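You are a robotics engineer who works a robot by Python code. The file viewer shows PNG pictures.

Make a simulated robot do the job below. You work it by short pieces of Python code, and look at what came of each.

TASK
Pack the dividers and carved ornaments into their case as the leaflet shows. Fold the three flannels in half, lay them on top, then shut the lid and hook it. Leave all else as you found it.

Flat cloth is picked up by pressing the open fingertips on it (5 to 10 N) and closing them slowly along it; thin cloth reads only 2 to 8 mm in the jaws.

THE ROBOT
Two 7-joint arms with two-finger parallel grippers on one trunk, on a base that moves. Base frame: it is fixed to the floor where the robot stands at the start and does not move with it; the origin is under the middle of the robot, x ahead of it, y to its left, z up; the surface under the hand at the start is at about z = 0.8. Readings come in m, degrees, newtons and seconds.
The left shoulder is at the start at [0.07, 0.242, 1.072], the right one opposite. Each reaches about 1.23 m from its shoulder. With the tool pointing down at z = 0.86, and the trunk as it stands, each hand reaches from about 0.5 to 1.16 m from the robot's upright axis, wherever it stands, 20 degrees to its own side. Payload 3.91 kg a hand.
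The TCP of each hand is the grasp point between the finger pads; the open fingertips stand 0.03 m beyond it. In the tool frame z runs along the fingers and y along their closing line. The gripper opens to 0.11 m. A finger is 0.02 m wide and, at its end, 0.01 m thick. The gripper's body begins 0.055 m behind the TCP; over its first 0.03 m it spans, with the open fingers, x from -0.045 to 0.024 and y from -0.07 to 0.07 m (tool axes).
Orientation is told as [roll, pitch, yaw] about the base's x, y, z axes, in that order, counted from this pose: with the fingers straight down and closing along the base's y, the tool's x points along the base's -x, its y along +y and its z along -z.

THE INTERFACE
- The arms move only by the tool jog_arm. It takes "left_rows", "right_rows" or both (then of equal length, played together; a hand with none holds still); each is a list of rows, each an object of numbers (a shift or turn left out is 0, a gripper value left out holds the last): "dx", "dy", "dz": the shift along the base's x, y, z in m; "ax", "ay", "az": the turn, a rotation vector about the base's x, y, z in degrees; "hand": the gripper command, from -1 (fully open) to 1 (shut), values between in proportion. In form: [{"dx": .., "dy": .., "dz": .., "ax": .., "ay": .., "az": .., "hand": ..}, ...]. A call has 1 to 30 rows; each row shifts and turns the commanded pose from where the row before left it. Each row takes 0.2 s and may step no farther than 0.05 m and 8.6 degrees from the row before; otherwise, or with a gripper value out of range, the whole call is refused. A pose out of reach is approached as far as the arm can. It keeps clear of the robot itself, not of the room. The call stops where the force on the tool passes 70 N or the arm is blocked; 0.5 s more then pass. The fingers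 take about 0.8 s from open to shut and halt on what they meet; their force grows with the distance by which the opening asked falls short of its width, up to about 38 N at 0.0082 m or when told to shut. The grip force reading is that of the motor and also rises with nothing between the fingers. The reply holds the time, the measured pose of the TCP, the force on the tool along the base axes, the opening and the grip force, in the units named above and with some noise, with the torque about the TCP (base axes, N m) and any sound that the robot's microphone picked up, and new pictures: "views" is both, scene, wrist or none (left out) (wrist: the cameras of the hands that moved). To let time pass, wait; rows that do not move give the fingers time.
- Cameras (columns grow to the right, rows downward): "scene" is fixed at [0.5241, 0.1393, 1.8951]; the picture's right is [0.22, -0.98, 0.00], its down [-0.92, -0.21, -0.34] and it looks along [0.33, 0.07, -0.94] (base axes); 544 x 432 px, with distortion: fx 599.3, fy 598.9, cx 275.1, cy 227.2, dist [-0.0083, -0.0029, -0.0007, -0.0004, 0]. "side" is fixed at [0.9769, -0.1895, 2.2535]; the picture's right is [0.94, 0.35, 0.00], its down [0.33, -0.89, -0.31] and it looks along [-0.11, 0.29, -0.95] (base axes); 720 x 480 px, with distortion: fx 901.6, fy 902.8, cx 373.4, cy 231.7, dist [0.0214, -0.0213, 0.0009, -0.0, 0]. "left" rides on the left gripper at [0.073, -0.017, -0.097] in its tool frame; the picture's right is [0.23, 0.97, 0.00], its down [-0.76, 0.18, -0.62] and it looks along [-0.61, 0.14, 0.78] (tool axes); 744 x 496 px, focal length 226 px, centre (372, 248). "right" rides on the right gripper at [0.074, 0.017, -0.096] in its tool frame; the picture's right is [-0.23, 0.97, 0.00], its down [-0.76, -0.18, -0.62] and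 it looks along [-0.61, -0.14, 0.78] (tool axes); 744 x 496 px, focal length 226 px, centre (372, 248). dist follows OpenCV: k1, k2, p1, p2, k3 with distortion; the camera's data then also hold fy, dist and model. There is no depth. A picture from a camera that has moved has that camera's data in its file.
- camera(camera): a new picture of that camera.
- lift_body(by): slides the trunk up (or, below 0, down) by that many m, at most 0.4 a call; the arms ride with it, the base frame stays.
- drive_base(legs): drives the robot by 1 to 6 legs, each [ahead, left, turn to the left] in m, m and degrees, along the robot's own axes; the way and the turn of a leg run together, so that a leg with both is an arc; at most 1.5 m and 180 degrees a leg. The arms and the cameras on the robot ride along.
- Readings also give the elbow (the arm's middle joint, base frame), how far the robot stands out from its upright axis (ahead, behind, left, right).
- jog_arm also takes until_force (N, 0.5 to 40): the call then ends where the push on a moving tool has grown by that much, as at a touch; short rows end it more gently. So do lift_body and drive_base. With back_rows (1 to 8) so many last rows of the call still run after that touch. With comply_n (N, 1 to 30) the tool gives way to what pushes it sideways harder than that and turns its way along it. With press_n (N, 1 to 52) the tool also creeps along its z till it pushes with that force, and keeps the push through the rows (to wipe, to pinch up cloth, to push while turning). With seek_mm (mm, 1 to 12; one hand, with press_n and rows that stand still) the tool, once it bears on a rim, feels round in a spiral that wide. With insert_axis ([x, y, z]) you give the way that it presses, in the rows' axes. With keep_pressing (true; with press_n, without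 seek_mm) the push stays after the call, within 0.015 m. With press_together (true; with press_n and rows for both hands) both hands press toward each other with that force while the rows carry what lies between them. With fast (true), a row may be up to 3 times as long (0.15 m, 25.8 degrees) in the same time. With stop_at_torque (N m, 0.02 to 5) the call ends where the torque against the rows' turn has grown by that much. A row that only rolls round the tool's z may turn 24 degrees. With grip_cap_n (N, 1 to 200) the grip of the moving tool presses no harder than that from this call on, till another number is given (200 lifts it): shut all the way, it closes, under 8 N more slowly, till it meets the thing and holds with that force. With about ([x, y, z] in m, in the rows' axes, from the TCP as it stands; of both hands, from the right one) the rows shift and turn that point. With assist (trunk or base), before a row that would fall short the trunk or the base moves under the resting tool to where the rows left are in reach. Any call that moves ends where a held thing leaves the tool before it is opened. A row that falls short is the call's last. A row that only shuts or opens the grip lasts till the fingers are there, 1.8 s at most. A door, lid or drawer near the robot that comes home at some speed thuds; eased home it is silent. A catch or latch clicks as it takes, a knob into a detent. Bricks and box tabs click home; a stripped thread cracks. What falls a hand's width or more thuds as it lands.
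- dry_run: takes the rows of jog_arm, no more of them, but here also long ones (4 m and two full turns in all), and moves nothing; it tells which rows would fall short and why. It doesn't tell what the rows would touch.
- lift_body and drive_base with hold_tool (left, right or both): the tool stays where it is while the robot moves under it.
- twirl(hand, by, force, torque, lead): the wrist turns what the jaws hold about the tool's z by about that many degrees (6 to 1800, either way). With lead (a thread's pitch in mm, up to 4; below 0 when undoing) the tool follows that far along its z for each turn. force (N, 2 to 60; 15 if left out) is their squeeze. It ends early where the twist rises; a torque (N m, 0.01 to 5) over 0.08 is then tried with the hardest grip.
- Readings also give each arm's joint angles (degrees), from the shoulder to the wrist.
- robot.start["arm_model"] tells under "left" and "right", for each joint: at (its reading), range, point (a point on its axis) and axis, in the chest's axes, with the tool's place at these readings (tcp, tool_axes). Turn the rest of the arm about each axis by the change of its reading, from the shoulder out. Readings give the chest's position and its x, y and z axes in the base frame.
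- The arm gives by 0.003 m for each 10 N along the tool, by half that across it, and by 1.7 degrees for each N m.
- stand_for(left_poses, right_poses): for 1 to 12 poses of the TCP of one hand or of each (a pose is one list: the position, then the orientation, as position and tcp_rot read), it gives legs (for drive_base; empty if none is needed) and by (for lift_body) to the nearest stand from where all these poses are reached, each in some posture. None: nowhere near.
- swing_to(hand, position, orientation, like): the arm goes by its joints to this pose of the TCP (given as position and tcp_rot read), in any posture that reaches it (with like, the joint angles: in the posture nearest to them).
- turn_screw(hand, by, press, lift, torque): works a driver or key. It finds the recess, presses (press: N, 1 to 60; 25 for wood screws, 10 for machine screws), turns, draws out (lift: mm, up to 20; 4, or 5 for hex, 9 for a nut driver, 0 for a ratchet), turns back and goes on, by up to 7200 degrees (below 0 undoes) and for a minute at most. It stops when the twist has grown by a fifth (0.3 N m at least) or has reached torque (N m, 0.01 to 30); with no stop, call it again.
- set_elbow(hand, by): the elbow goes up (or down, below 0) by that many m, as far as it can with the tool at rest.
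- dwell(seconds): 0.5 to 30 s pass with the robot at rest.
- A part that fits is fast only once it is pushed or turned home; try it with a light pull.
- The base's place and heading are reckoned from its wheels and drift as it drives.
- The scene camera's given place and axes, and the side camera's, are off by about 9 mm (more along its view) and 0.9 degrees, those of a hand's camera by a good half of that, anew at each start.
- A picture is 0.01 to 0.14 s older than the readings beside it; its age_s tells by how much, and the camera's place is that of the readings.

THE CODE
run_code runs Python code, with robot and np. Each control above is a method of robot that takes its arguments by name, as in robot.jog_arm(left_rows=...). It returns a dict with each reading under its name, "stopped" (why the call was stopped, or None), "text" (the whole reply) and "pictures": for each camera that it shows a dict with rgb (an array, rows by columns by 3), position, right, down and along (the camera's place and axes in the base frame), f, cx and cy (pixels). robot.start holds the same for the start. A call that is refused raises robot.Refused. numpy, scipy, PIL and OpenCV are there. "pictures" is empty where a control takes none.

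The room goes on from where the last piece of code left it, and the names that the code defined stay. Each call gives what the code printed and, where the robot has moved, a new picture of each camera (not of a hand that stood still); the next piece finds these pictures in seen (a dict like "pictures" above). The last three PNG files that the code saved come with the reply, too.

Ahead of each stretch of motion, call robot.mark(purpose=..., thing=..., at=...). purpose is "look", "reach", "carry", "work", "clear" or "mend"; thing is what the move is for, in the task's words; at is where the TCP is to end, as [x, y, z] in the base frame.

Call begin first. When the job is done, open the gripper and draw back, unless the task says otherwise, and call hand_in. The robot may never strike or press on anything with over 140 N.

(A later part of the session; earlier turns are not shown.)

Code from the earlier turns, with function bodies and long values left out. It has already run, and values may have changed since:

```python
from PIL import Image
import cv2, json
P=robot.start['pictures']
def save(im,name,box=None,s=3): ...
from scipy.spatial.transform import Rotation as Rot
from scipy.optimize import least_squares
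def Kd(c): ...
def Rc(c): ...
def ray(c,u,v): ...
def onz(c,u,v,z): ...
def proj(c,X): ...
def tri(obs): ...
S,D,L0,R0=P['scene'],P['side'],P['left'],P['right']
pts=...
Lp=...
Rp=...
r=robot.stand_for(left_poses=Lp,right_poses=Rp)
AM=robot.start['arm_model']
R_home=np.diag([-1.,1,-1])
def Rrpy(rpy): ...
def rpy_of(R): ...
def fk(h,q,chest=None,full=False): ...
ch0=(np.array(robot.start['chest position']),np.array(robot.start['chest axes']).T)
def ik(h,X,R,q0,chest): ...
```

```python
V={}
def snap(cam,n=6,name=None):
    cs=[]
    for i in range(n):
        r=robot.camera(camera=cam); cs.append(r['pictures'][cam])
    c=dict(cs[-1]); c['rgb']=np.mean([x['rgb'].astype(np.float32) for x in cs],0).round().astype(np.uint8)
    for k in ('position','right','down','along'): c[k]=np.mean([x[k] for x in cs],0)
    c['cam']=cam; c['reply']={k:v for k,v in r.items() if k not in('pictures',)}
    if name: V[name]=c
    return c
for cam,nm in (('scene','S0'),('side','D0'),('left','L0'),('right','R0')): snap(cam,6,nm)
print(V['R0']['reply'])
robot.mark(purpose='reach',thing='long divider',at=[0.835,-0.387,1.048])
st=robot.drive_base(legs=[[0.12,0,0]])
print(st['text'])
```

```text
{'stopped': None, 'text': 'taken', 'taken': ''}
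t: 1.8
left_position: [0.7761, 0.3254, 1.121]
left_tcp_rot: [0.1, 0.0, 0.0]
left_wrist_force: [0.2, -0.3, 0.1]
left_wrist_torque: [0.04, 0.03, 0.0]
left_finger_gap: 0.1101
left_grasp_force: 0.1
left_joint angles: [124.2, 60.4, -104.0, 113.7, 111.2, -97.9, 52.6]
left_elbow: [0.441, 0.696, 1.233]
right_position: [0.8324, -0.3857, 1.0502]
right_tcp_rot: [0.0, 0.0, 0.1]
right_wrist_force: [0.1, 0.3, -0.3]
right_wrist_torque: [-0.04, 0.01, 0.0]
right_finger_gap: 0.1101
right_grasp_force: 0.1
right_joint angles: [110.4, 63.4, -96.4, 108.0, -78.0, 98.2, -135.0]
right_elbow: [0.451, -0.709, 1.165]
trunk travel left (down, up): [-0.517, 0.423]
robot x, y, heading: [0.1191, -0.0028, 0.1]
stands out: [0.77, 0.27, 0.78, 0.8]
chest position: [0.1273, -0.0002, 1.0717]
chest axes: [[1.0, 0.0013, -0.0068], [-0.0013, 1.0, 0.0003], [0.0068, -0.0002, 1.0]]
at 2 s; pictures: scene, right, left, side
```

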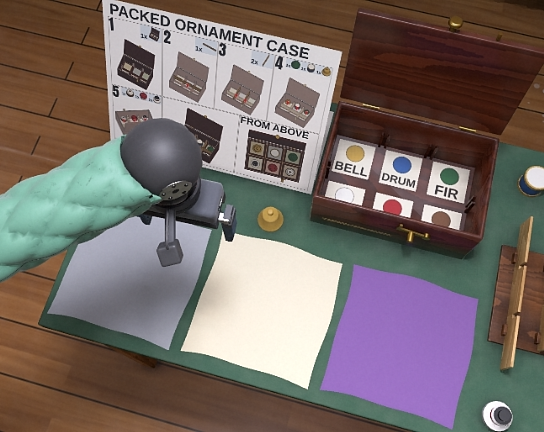

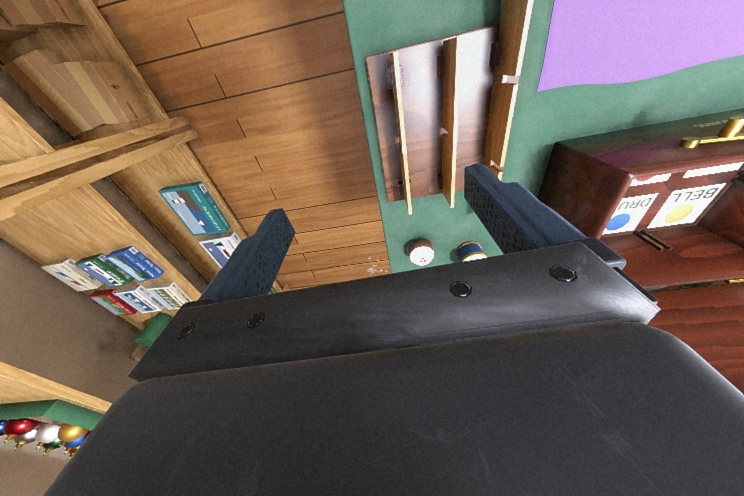

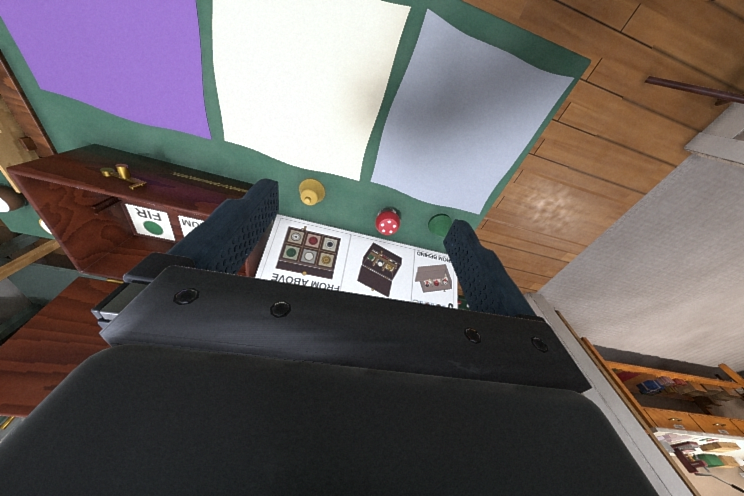

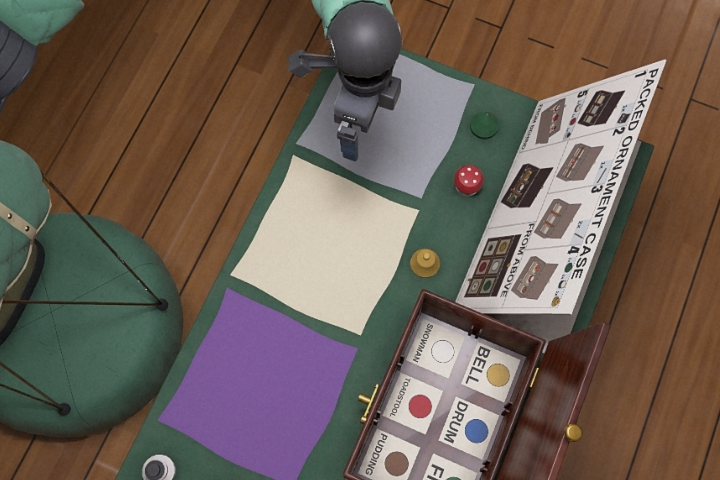

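```python
from PIL import ImageDraw, ImageFont
for cam,nm in (('scene','S1'),('side','D1'),('left','L1'),('right','R1')): snap(cam,8,nm)
def zoom(c,box,s,name=None,step=10,marks=None,lines=None,gamma=1.0,ret=False):
    rgb=c['rgb'] if isinstance(c,dict) else c
    if gamma!=1: rgb=(255*(rgb/255.)**gamma).astype(np.uint8)
    im=Image.fromarray(rgb).crop(box); im=im.resize((int(im.width*s),int(im.height*s)),Image.BICUBIC)
    d=ImageDraw.Draw(im)
    try: ft=ImageFont.load_default(size=13)
    except: ft=None
    for x in range((box[0]//step+1)*step,box[2],step):
        X=(x-box[0])*s; d.line([X,0,X,8],fill=(255,255,0)); d.text((X-10,9),str(x),fill=(255,255,0),font=ft)
    for y in range((box[1]//step+1)*step,box[3],step):
        Y=(y-box[1])*s; d.line([0,Y,8,Y],fill=(255,255,0)); d.text((10,Y-7),str(y),fill=(255,255,0),font=ft)
    if marks is not None:
        for u,v in marks:
            X=(u-box[0])*s;Y=(v-box[1])*s; d.line([X-4,Y,X+4,Y],fill=(0,255,255)); d.line([X,Y-4,X,Y+4],fill=(0,255,255))
    if lines is not None:
        for pl in lines:
            d.line([((u-box[0])*s,(v-box[1])*s) for u,v in pl],fill=(0,255,255))
    if name: im.save(name)
    if ret: return im
zoom(V['R1'],(350,0,570,280),5,'a.png')
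zoom(V['R1'],(520,60,744,310),5,'b.png',gamma=0.7)
zoom(V['L1'],(0,80,280,300),5,'c.png',gamma=0.7)
```

```text
at 2 s; pictures: a.png, b.png, c.png
```

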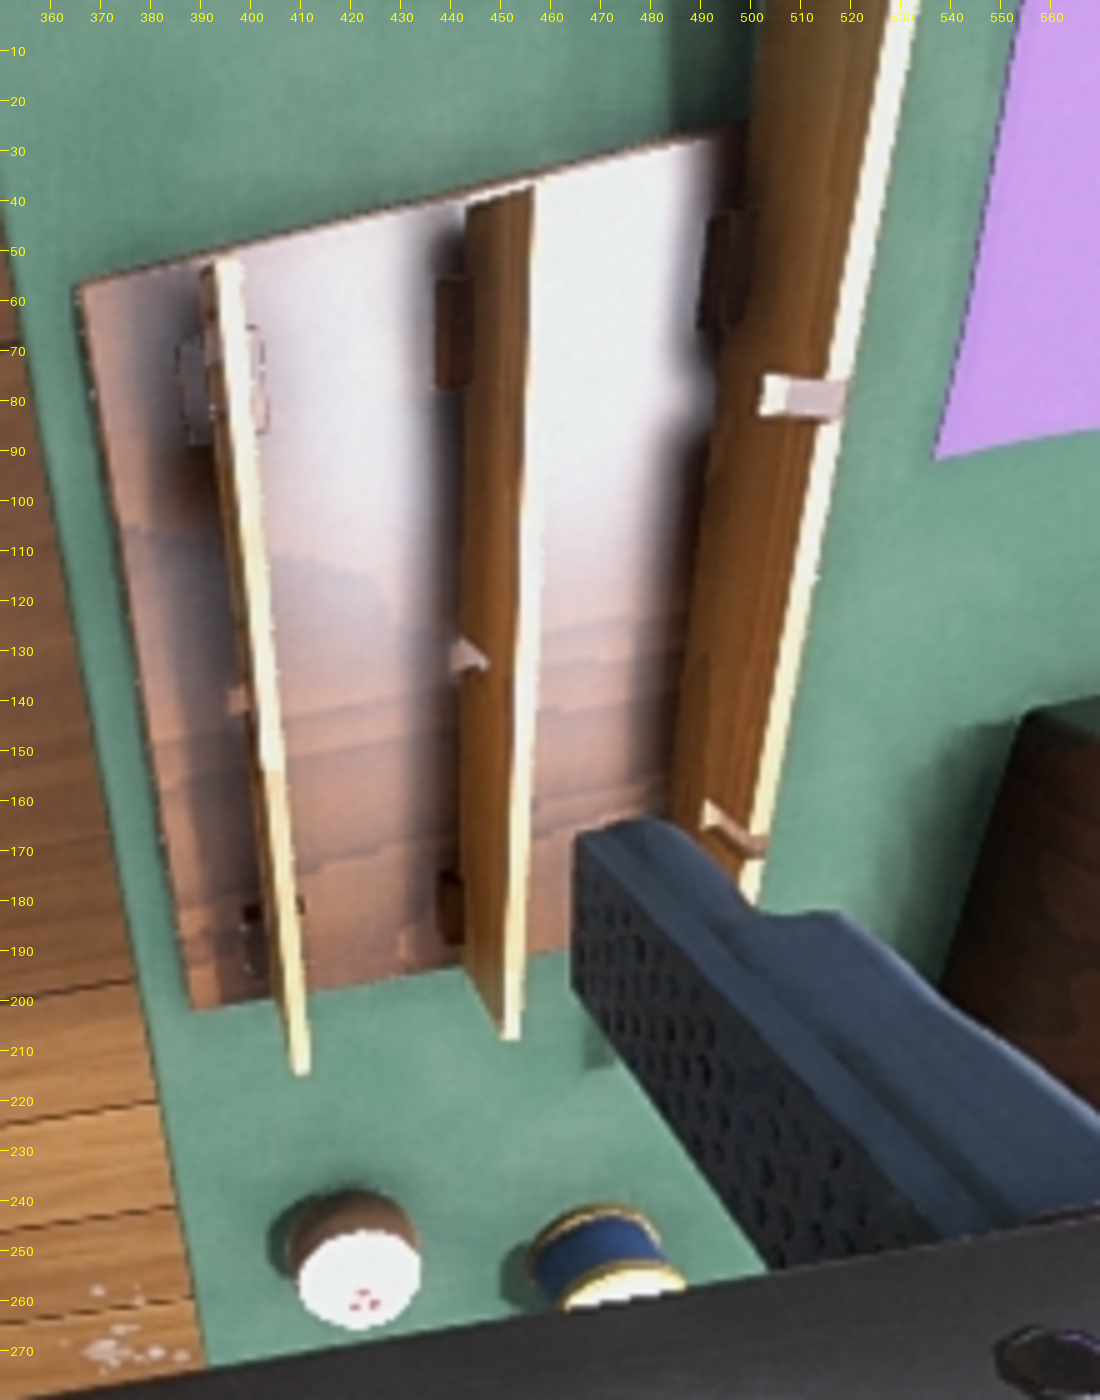

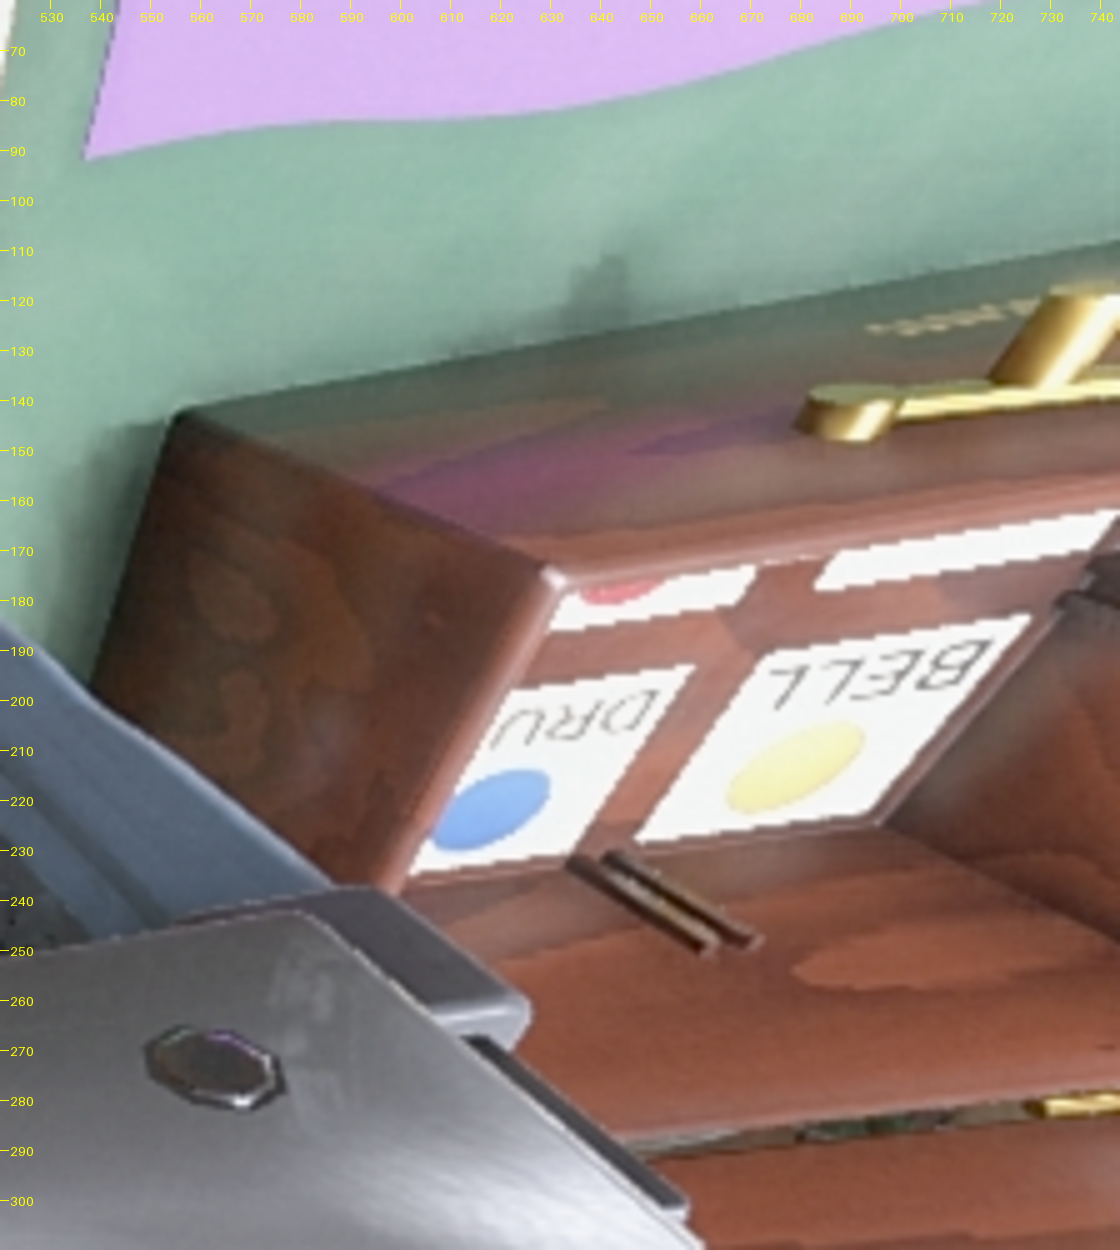

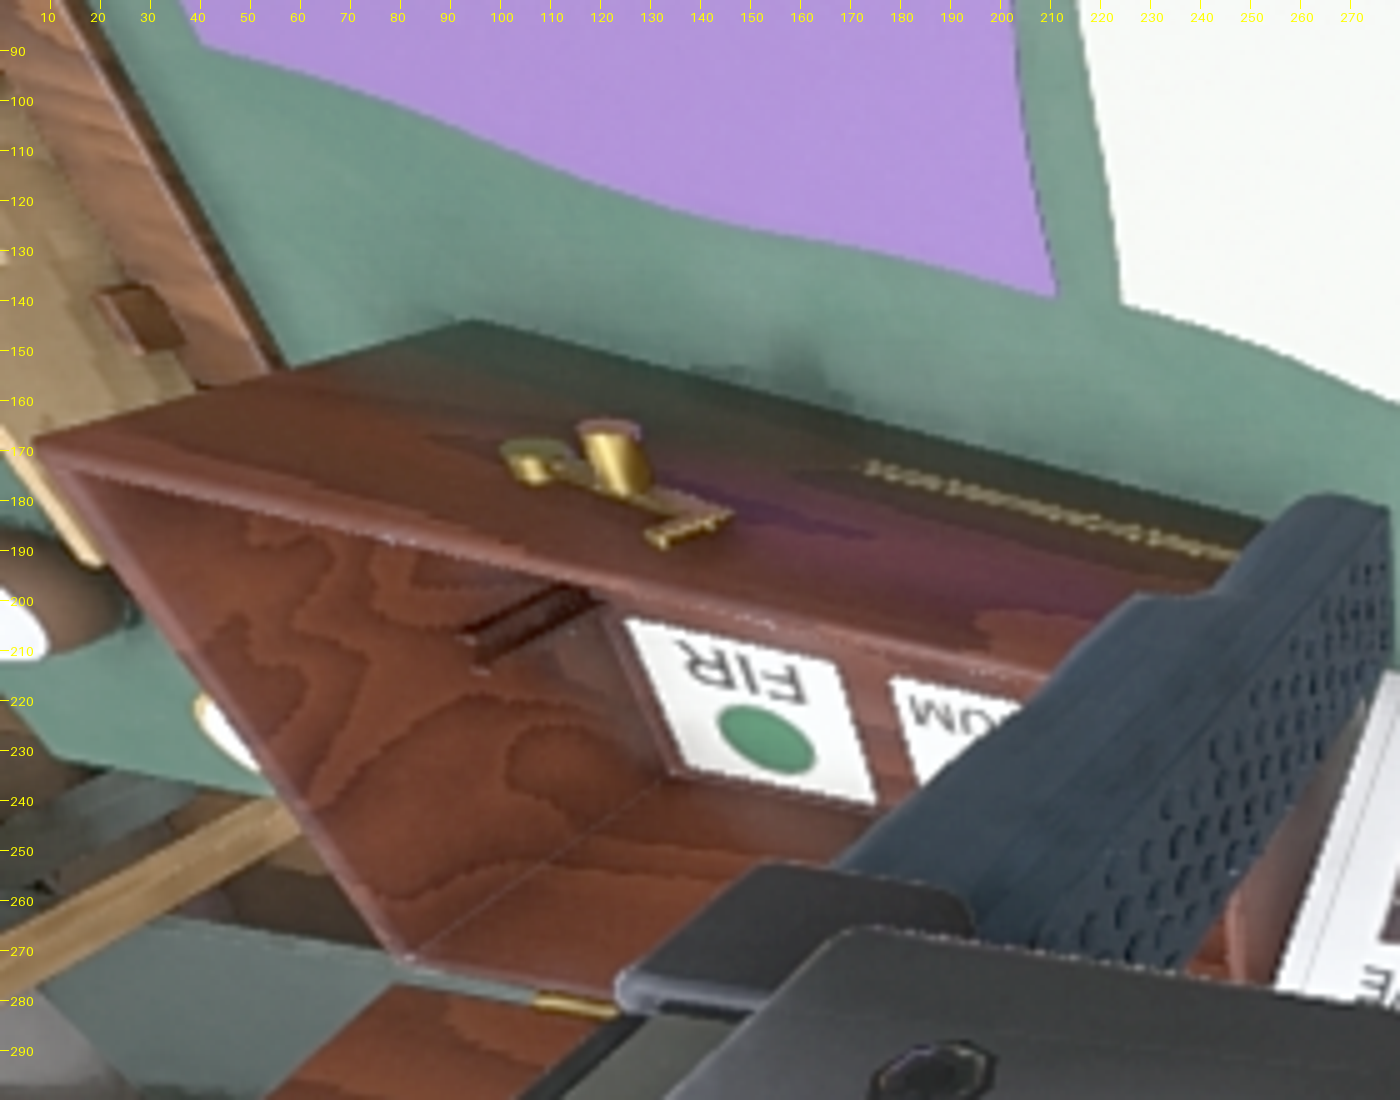

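```python
zoom(V['S1'],(300,90,510,260),6.5,'a.png',gamma=0.8)
zoom(V['D1'],(335,280,560,480),6,'b.png',gamma=0.8)
def tool_of(s,h): return np.array(s[h+'_position']),Rrpy(s[h+'_tcp_rot'])
ims=[]
for nm,h in (('R1','right'),('L1','left')):
    X,A=tool_of(st,h)
    ln=[]
    for sy in(-1,1):
        pp=np.array([[0.01,sy*0.055,0.0],[0.01,sy*0.055,0.03],[-0.01,sy*0.055,0.03],[-0.01,sy*0.055,0],[-0.01,sy*0.055,0.03],[0.01,sy*0.055,0.03],[0.01,sy*0.065,0.03]])
        ln.append(proj(V[nm],X+pp@A.T))
    ims.append(zoom(V[nm],(220,150,540,270),4.5,lines=ln,gamma=0.6,ret=True))
    print(nm,A.T@(V[nm]['position']-X), Rc(V[nm])@A)
im=Image.new('RGB',(ims[0].width,ims[0].height*2)); im.paste(ims[0],(0,0)); im.paste(ims[1],(0,ims[0].height)); im.save('c.png')
```

```text
R1 [ 0.0729  0.0167 -0.0962] [[-0.2262  0.974   0.001 ]
 [-0.7612 -0.1761 -0.6241]
 [-0.6079 -0.142   0.7813]]
L1 [ 0.0733 -0.0171 -0.0968] [[ 0.2284  0.9736  0.0001]
 [-0.761   0.1786 -0.6237]
 [-0.6072  0.1423  0.7815]]
at 2 s; pictures: a.png, b.png, c.png
```

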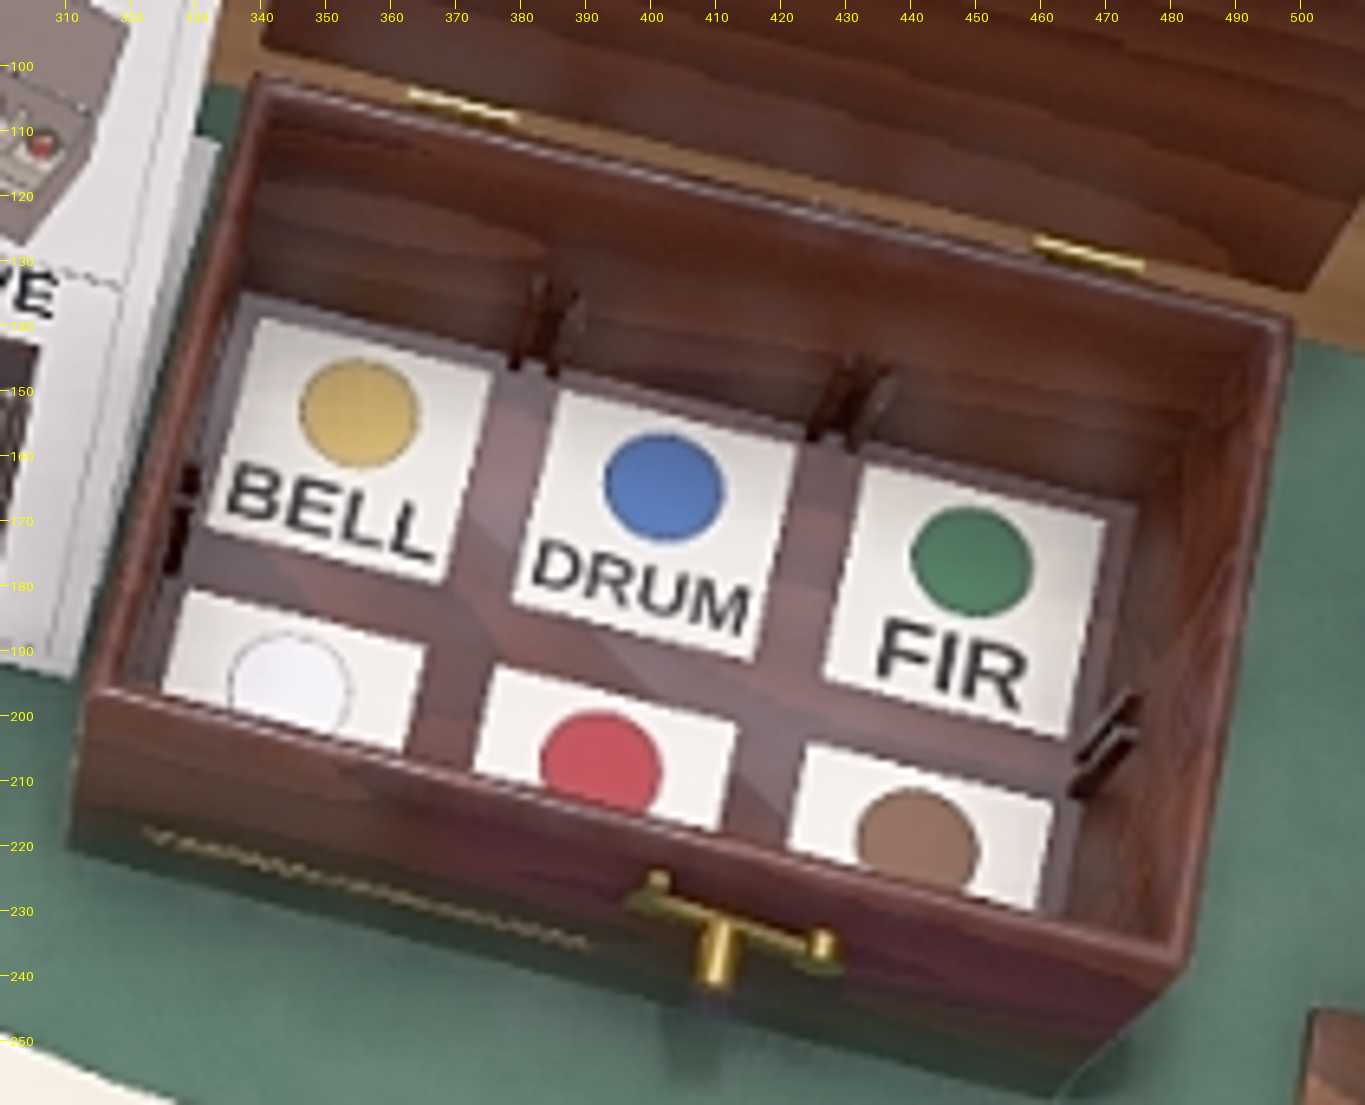

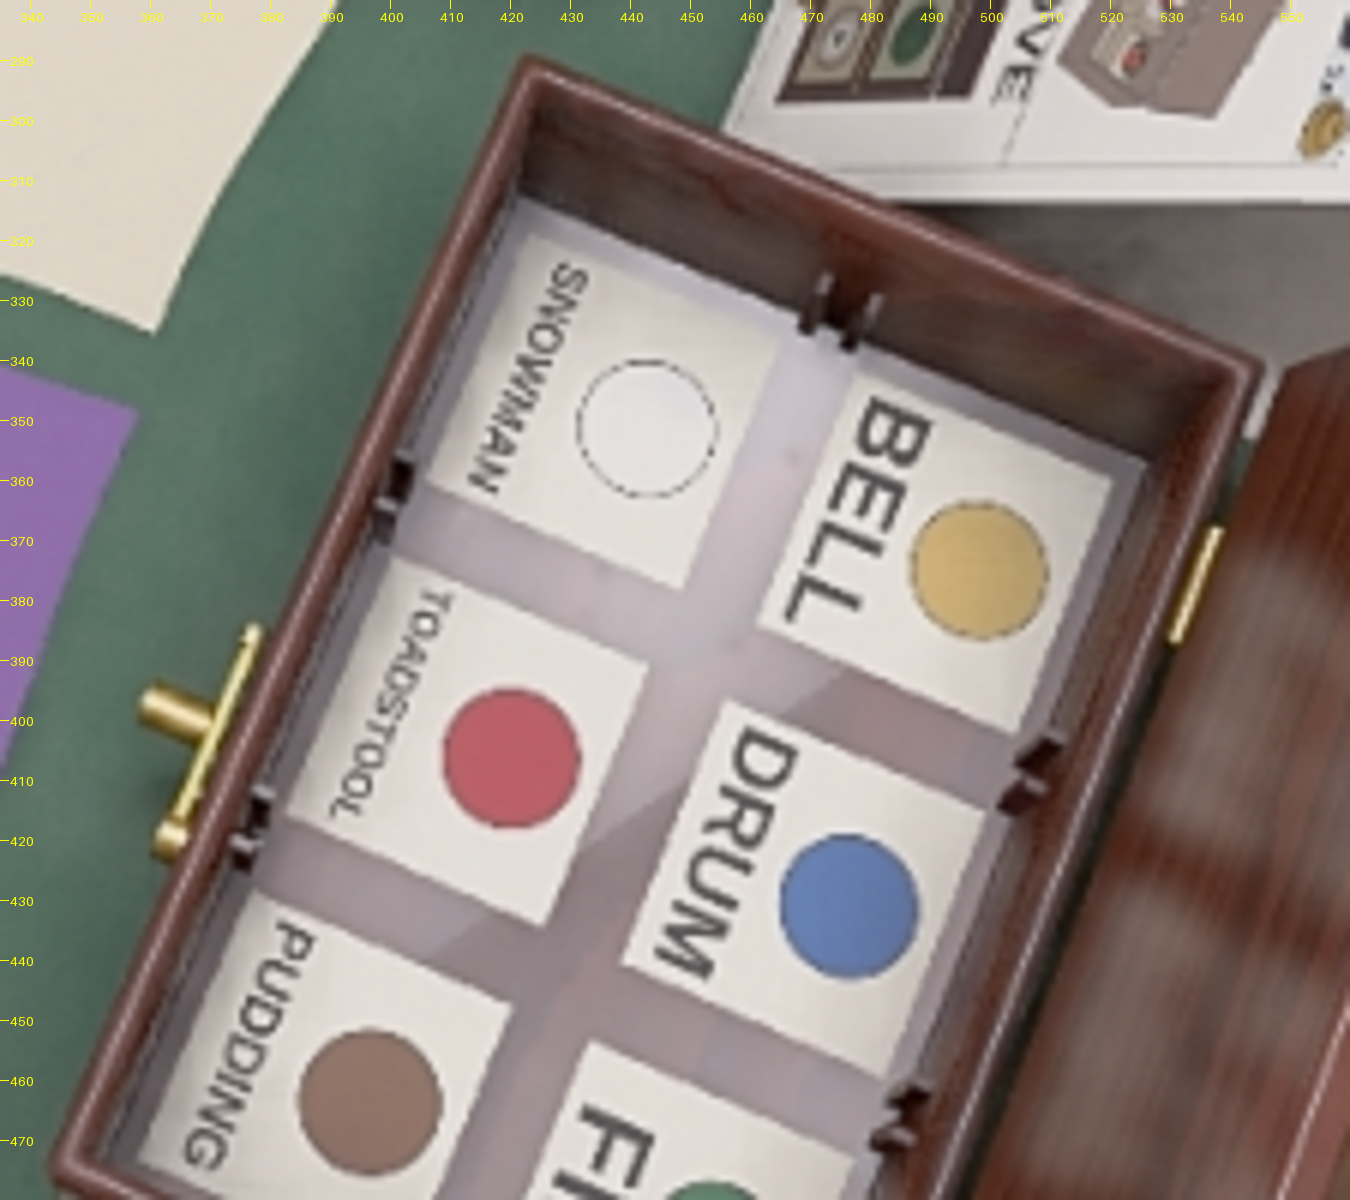

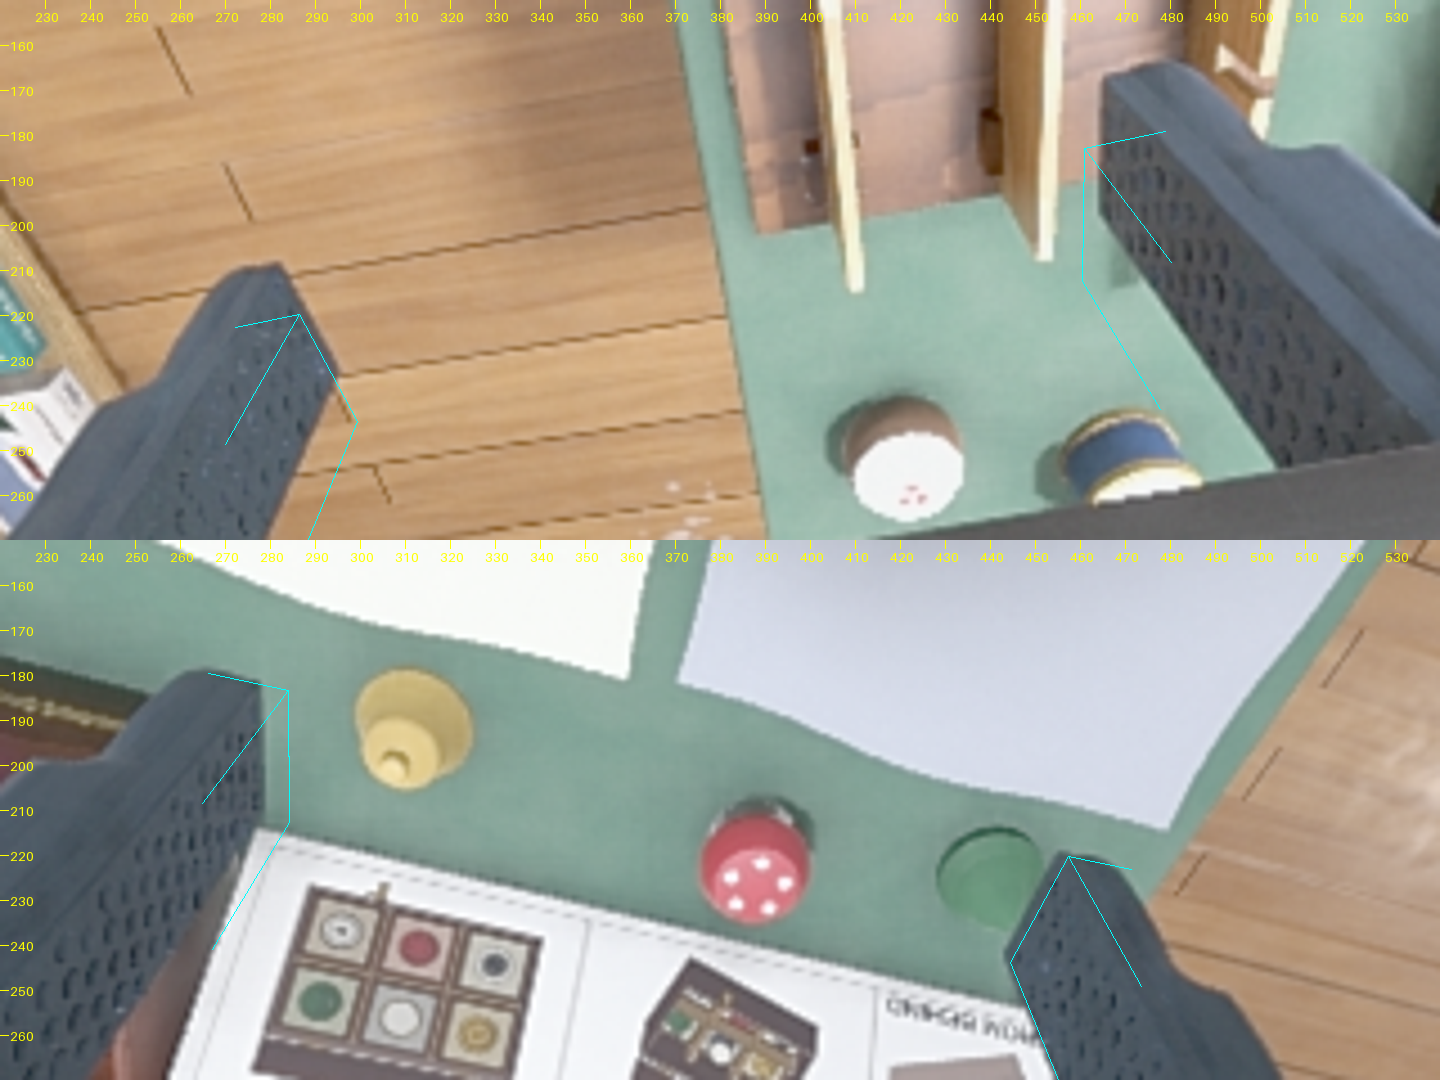

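```python
for nm,h,s in (('R0','right',robot.start),('L0','left',robot.start),('R1','right',st),('L1','left',st)):
    V[nm]['tool']=tool_of(s,h)
def subpix(c,u,v,w=3,mode='gray'):
    rgb=c['rgb'].astype(np.float32)
    g=rgb.mean(2) if mode=='gray' else rgb[...,2]*0.5+rgb[...,0]*0.5-(rgb[...,1]*0.6 if mode=='purple' else 0)
    p=np.array([[[u-0.5,v-0.5]]],np.float32)
    cv2.cornerSubPix(np.ascontiguousarray(g,dtype=np.float32),p,(w,w),(-1,-1),(3,40,0.01))
    return p[0,0]+0.5
OBS=[]  # (view, point, u, v, sigma)
def add(view,pt,u,v,sig=0.6,ref=True,mode='gray'):
    global OBS
    if ref:
        p=subpix(V[view],u,v,3,mode)
        if np.hypot(p[0]-u,p[1]-v)<2.2: u,v=p
        else: print('noref',view,pt,p)
    OBS=[o for o in OBS if not(o[0]==view and o[1]==pt)]
    OBS.append((view,pt,float(u),float(v),sig))
# label corner naming: ('lab',row(+1 back,-1 front),col(+1 left,0,-1 right),sx(+1 far),sy(+1 left))
for a in [((1,1,1,1),339.5,138.7),((1,1,1,-1),376,147.5),((1,1,-1,1),331.5,171),((1,1,-1,-1),368,179.7),
 ((1,0,1,1),385.8,149.8),((1,0,1,-1),422.5,158.7),((1,0,-1,1),378.7,182.5),((1,0,-1,-1),415.7,191.7),
 ((1,-1,1,1),433,161.2),((1,-1,1,-1),470,170),((1,-1,-1,1),426.5,194.3),((1,-1,-1,-1),464,203.7),
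 ((-1,1,1,1),329.2,180.7),((-1,1,1,-1),365.5,189.3),((-1,0,1,1),376.3,192),((-1,0,1,-1),413.3,201.3),((-1,-1,1,1),424,204.2),((-1,-1,1,-1),462,213.2)]:
    add('S1',('lab',)+a[0],a[1],a[2],0.4)
for a in [((1,1,1,1),520,360.3),((1,1,1,-1),504,402.5),((1,1,-1,-1),461,384.3),((1,0,1,1),498.7,414.8),((1,0,-1,1),455.5,396.5),((1,0,-1,-1),438.3,440.3),
 ((-1,1,1,-1),448.5,378.5),((-1,1,-1,-1),405.7,360.5),((-1,0,1,1),443,390.7),((-1,0,1,-1),425.3,434.5),((-1,0,-1,-1),382.3,415.8),((-1,0,-1,1),400.3,372.5),
 ((-1,-1,1,1),420.3,447),((-1,-1,-1,1),377,428.3),((1,-1,-1,1),433.3,453)]:
    add('D1',('lab',)+a[0],a[1],a[2],0.4)
for a in [((1,1,-1,1),726.5,182.7),((1,1,-1,-1),672,191),((1,1,1,-1),646.3,228.5),((1,1,1,1),694,224),((1,0,-1,1),659.3,192.5),((1,0,1,1),634,230.5),((-1,1,1,-1),682.3,178.3),((-1,0,1,1),667,180.3)]:
    add('R1',('lab',)+a[0],a[1],a[2],0.7,ref=False)
for a in [((1,-1,-1,-1),124.7,203.3),((1,-1,-1,1),166.5,212.3),((1,-1,1,1),175,240.8),((1,-1,1,-1),136.3,233),((1,0,-1,-1),177.8,215.3)]:
    add('L1',('lab',)+a[0],a[1],a[2],0.7,ref=False)
fl={'pFL':[('S1',353.5,264.5),('D1',357.8,348.3),('L0',222.5,201),('R0',691.8,154.3),('L1',211.3,139.5)],
'pNL':[('S1',320.5,389.5),('D1',226,288.5),('L0',209,51)],
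'pFR':[('S1',478,299),('L0',82.5,166),('R0',522,180),('R1',536.7,92),('L1',40.7,88.5)],
'pNR':[('S1',453,429),('D1',159.5,421)],
'cFR':[('S1',342,263.5),('D1',360.5,335.5),('R0',709,149),('L1',224,140.7)],
'cNR':[('S1',308,389),('D1',230.5,274),('L0',225,52)],
'cFL':[('S0',223,231),('D1',419,209.5),('L0',349.5,231.5),('L1',359.5,181.3)],
'cNL':[('S1',181,350),('D1',294.5,156),('L0',386,111),('L1',410.5,7)],
'gFR':[('S0',211,229),('D1',422,197),('L0',359,232),('L1',370,181.8)],
'gFL':[('S0',97,198),('D1',473,84.5),('L1',479.3,214.5)],
'gNR':[('S1',169,349.5),('D1',296,144),('L0',400,112.5),('L1',427.5,9)],
'gNL':[('S1',48,313),('D0',353,35),('L0',524,159),('L1',574,77.5)]}
for k,o in fl.items():
    for vw,u,v in o: add(vw,('tab',k),u,v,0.7,mode='purple' if k[0]=='p' else 'gray')
FING={'right':[((1,1),464.3,166.3),((-1,1),464.3,197.5),((1,-1),281.8,208.2),((-1,-1),295.3,233)],
'left':[((1,-1),277.8,181.2),((-1,-1),278.5,212),((1,1),455.5,219),((-1,1),443,242.5)]}
def montage(items,name,r=9,s=9,cols=8,gamma=0.8):
    W=2*r*s; rows=(len(items)+cols-1)//cols
    M=Image.new('RGB',(W*cols,W*rows))
    for i,(vw,lab,u,v) in enumerate(items):
        x0=int(u)-r;y0=int(v)-r
        im=zoom(V[vw],(x0,y0,x0+2*r,y0+2*r),s,step=1000,marks=[(u,v)],gamma=gamma,ret=True)
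        ImageDraw.Draw(im).text((2,2),f'{vw} {lab}',fill=(255,0,0))
        M.paste(im,((i%cols)*W,(i//cols)*W))
    M.save(name)
montage([(o[0],o[1][1],o[2],o[3]) for o in OBS if o[1][0]=='tab'],'a.png')
```

```text
at 2 s; pictures: a.png
```

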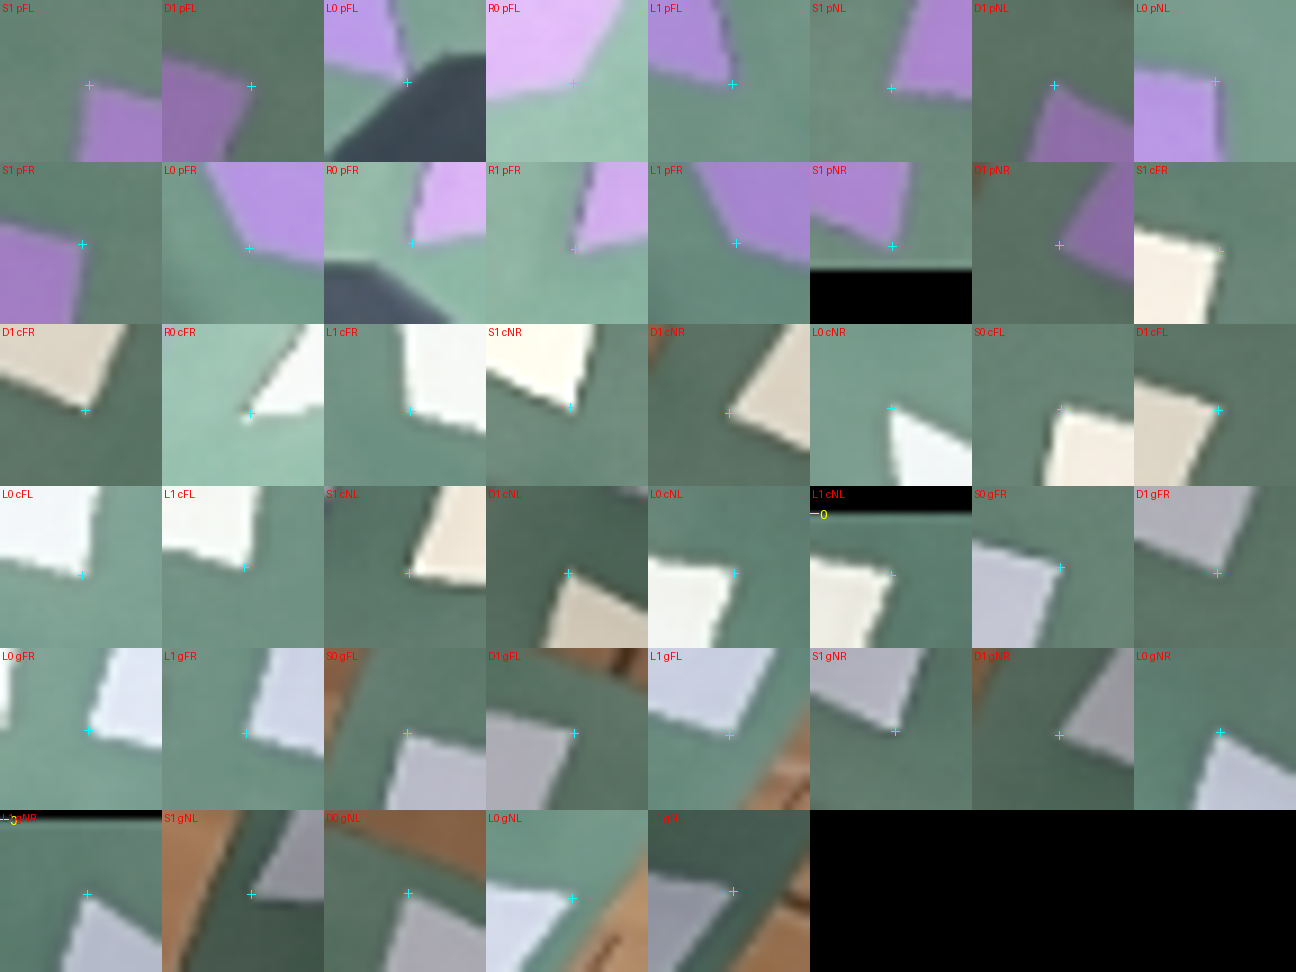

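```python
def orth(M):
    U,_,Vt=np.linalg.svd(M); return U@Vt
NOM={}
for h,nms in (('right',['R0','R1']),('left',['L0','L1'])):
    ps=[];Rs=[]
    for c,(X,A) in [(robot.start['pictures'][h],tool_of(robot.start,h)),(st['pictures'].get(h,seen[h]),tool_of(st,h))]:
        ps.append(A.T@(c['position']-X)); Rs.append(Rc(c)@A)
    print(h,ps)
    NOM[h]=(np.mean(ps,0),orth(np.mean(Rs,0)))
NOM['right']=(np.array([0.0735,0.017,-0.0963]),NOM['right'][1]); NOM['left']=(np.array([0.0733,-0.017,-0.0967]),NOM['left'][1])
def Rz(d): return Rot.from_euler('z',d,degrees=True).as_matrix()
def setcam(c,pos,R):
    d=dict(c); d['position']=pos; d['right'],d['down'],d['along']=R; return d
def corr(c,p):  # p: 3 shift (cam axes), 3 rot (deg, cam axes)
    R=orth(Rc(c)); pos=np.array(c['position'])+R.T@p[:3]
    return setcam(c,pos,Rot.from_rotvec(np.radians(p[3:6])).as_matrix()@R)
PRE={'R0','L0'}
PAR={}  # name -> (value, prior mean, prior sigma)
def par(name,val,sig,mean=None):
    val=np.atleast_1d(np.array(val,float))
    PAR[name]=[val.copy(),val.copy() if mean is None else np.array(mean,float),np.ones_like(val)*np.array(sig)]
for cam in('scene','side'): par(cam,np.zeros(6),[.006,.006,.012,.6,.6,.6])
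for cam in('left','right'): par(cam,np.zeros(6),[.004,.004,.005,.4,.4,.4])
par('pre',[0,0,0],[.002,.002,.2]); par('fing',[0.0105,0.03,0.055],[.001,.001,.0004])
par('zt',0.8,0.05); par('case',[1.03,0.005,-2.7,0.81],[.1,.1,10,.05]); par('lab',[0.092,0.096,0.074,0.075],.05)
def camof(vw,G):
    c=V[vw]; c=corr(c,G[c['cam']])
    if 'v_'+vw in G: c=corr(c,G['v_'+vw])
    if vw in PRE:
        p=G['pre']; R=Rz(p[2]); c=setcam(c,R@c['position']+[p[0],p[1],0],Rc(c)@R.T)
    return c
def c2w(G,p):
    cs=G['case']; return np.array([cs[0],cs[1],0])+np.array(p)@Rz(cs[2]).T
def ptof(pt,G):
    if pt[0]=='lab':
        l=G['lab']; return c2w(G,[pt[1]*l[0]/2+pt[3]*l[2]/2,pt[2]*l[1]+pt[4]*l[3]/2,G['case'][3]])
    if pt[0]=='tab': return np.r_[G['p_'+pt[1]],G['zt']]
    if pt[0]=='pt': return G['p_'+pt[1]]
    if pt[0]=='fn': return PTF[pt[1]](G,*pt[2:])
PTF={}
def toolcam(h,G):
    c=setcam(V['R1' if h=='right' else 'L1'],NOM[h][0],NOM[h][1]); return corr(c,G[h])
def solve(verbose=True):
    global G
    for o in OBS:
        vw,pt=o[0],o[1]
        if V[vw]['cam'] in('left','right') and 'v_'+vw not in PAR: par('v_'+vw,np.zeros(6),[.0006]*3+[.08]*3)
    G0={k:v[0] for k,v in PAR.items()}
    for o in OBS:
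        vw,pt=o[0],o[1]
        if pt[0]=='tab' and 'p_'+pt[1] not in PAR: par('p_'+pt[1],onz(camof(vw,G0),o[2],o[3],0.8)[:2],1)
        if pt[0]=='pt' and 'p_'+pt[1] not in PAR: par('p_'+pt[1],tri([(camof(q[0],G0),q[2],q[3]) for q in OBS if q[1]==pt])[0],1)
    names=list(PAR); sz=np.cumsum([0]+[len(PAR[n][0]) for n in names])
    un=lambda x:{n:x[sz[i]:sz[i+1]] for i,n in enumerate(names)}
    mu=np.concatenate([PAR[n][1] for n in names]); sg=np.concatenate([PAR[n][2] for n in names])
    byv={}
    for o in OBS: byv.setdefault(o[0],[]).append(o)
    def res(x,det=False):
        G=un(x); out=[]; D_={}
        pc={pt:ptof(pt,G) for pt in set(o[1] for o in OBS)}
        for vw,os in byv.items():
            e=proj(camof(vw,G),[pc[o[1]] for o in os])-np.array([[o[2],o[3]] for o in os]); D_[vw]=(os,e)
            out.append((e/np.array([[o[4]] for o in os])).ravel())
        for h,fs in FING.items():
            w,z,g=G['fing']; e=proj(toolcam(h,G),[[s[0]*w,s[1]*g,z] for s,_,_ in fs])-np.array([[u,v] for _,u,v in fs]); D_[h]=([(h,f[0]) for f in fs],e)
            out.append(e.ravel()/0.7)
        out.append((x-mu)/sg)
        return D_ if det else np.concatenate(out)
    x0=np.concatenate([PAR[n][0] for n in names])
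    s=least_squares(res,x0,x_scale=np.minimum(sg,0.01*np.where(sg>0.07,50,1)),loss='soft_l1',f_scale=2.0,max_nfev=30)
    G=un(s.x); sd=un(np.sqrt(np.diag(np.linalg.inv(s.jac.T@s.jac))))
    for n in names: PAR[n][0]=G[n].copy()
    if verbose:
        for vw,(os,e) in res(s.x,True).items():
            n=np.linalg.norm(e,axis=1); print(vw,'rms %.2f'%np.sqrt((n**2).mean()),[(os[i][1],np.round(e[i],1).tolist()) for i in np.where(n>1.6)[0]])
        for n in names:
            if not n.startswith('v_') and (not n.startswith('p_') or len(G[n])==3): print(n,G[n],'+-',sd[n])
    return G
G=solve()
```

```text
right [array([ 0.0728,  0.0168, -0.0963]), array([ 0.0729,  0.0167, -0.0962])]
left [array([ 0.0737, -0.017 , -0.0968]), array([ 0.0733, -0.0171, -0.0968])]
S1 rms 0.35 []
D1 rms 0.48 []
R1 rms 0.88 []
L1 rms 0.33 []
L0 rms 0.19 []
R0 rms 0.15 []
S0 rms 0.34 []
D0 rms 0.31 []
right rms 0.33 []
left rms 0.57 []
scene [-0.0017 -0.0024 -0.      0.3045  0.1162 -0.5209] +- [0.004  0.0045 0.0027 0.2288 0.2021 0.1476]
side [-0.0006 -0.0019 -0.0017 -0.2811 -0.1617  0.0734] +- [0.0051 0.0048 0.0042 0.1807 0.1977 0.1607]
left [ 0.0023  0.001   0.0029 -0.1848  0.0171 -0.0489] +- [0.0005 0.0009 0.0013 0.2255 0.1549 0.1306]
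right [ 0.0003  0.0074  0.0068  0.1521  0.0477 -0.4295] +- [0.0005 0.001  0.0013 0.2846 0.1777 0.1352]
pre [-0.0008  0.0002  0.0446] +- [0.001  0.0014 0.0958]
fing [0.0098 0.03   0.0551] +- [0.0002 0.001  0.0004]
zt [0.7968] +- [0.0022]
case [ 1.0214  0.0103 -3.285   0.8037] +- [0.0019 0.0011 0.1676 0.0026]
lab [0.0972 0.0962 0.0747 0.0745] +- [0.0005 0.0004 0.0004 0.0004]
at 2 s; pictures: none, as the robot has not moved
```

```python
C=lambda vw: camof(vw,G)
def w2c(X):
    cs=G['case']; return (np.array(X)-[cs[0],cs[1],0])@Rz(cs[2])
def T(*obs,case=False):
    X,e=tri([(C(v),u,w) for v,u,w in obs]); return (w2c(X) if case else X),[x.tolist() for x in e]
print('FL',T(('S1',312.7,196.5),('D1',422,288.5),case=True))
print('FR',T(('S1',482.5,238.5),('D1',343,475.5),('L1',6.5,167.7),('R1',630,174),case=True))
print('BL',T(('S1',339,101),('D1',546,340),case=True))
print('BR',T(('S1',499.3,138.3),('L1',80,272.5),case=True))
print('FRbot',T(('S1',462,259),('L1',94.5,143.7),('R1',555,142),case=True))
print('floorBL',T(('S1',337,134.8),('D1',526.3,357),('R1',696.5,224.5),case=True))
print('floorBR',T(('S1',474.5,167.8),('L1',133.5,234.5),case=True))
print('floorFL',w2c(onz(C('D1'),421,312,G['case'][3])))
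print('guide back-left tops',T(('S1',383,133),('D1',511.5,403.5),('R1',671,248),case=True),T(('S1',388.5,134.5),('D1',508.5,412),('R1',661.5,249.3),case=True))
print('guide right tops',T(('S1',474,197.5),('L1',96,213.5),case=True),T(('S1',473.5,203),('L1',93,207),case=True))
print('guide left bottoms',w2c(onz(C('D1'),469,335,G['case'][3])),w2c(onz(C('D1'),476,338.3,G['case'][3])))
print('hinge',T(('S1',362.7,104),('D1',538,367.7),case=True),T(('S1',379.7,108.2),('D1',530.5,387),case=True))
print('knob',T(('S1',456,22),('D1',573.5,432.5),case=True))
zoom(V['S1'],(480,150,544,432),5,'a.png')
zoom(V['R0'],(375,85,535,275),7,'b.png')
zoom(V['L0'],(0,70,110,285),6,'c.png')
```

```text
FL (array([-0.1008,  0.1497,  0.9191]), [[0.3, 0.3], [0.3, -0.3]])
FR (array([-0.0987, -0.1498,  0.9176]), [[-0.3, 0.4], [0.4, -0.4], [-1.1, 0.5], [-1.1, -0.3]])
BL (array([0.1001, 0.1506, 0.9172]), [[0.0, 0.0], [0.0, -0.0]])
BR (array([ 0.102 , -0.15  ,  0.9165]), [[0.1, 0.2], [0.1, 0.2]])
FRbot (array([-0.0993, -0.1496,  0.7964]), [[-0.4, -0.0], [-0.4, -0.0], [-0.3, 0.1]])
floorBL (array([0.0917, 0.1417, 0.8037]), [[-0.0, 0.1], [-0.0, -0.2], [-0.2, 0.2]])
floorBR (array([ 0.0915, -0.1406,  0.8054]), [[0.1, 0.2], [0.1, 0.2]])
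floorFL [-0.093   0.1418  0.8037]
guide back-left tops (array([0.0913, 0.0541, 0.8537]), [[0.0, 0.5], [-0.0, -0.7], [-0.8, 0.8]]) (array([0.0922, 0.0417, 0.8523]), [[0.7, 0.5], [0.5, -1.4], [-0.7, 0.3]])
guide right tops (array([ 0.0044, -0.1379,  0.8558]), [[-0.1, -0.4], [-0.2, -0.4]]) (array([-0.0067, -0.1395,  0.8538]), [[0.0, 0.1], [0.0, 0.1]])
guide left bottoms [-0.0065  0.1378  0.8037] [0.006  0.1373 0.8037]
hinge (array([0.1033, 0.1062, 0.9206]), [[0.1, 0.1], [0.2, -0.2]]) (array([0.1028, 0.0743, 0.9214]), [[-0.1, -0.1], [-0.1, 0.1]])
knob (array([ 0.1479, -0.0004,  1.1354]), [[-0.0, -0.0], [-0.0, 0.0]])
at 2 s; pictures: a.png, b.png, c.png
```

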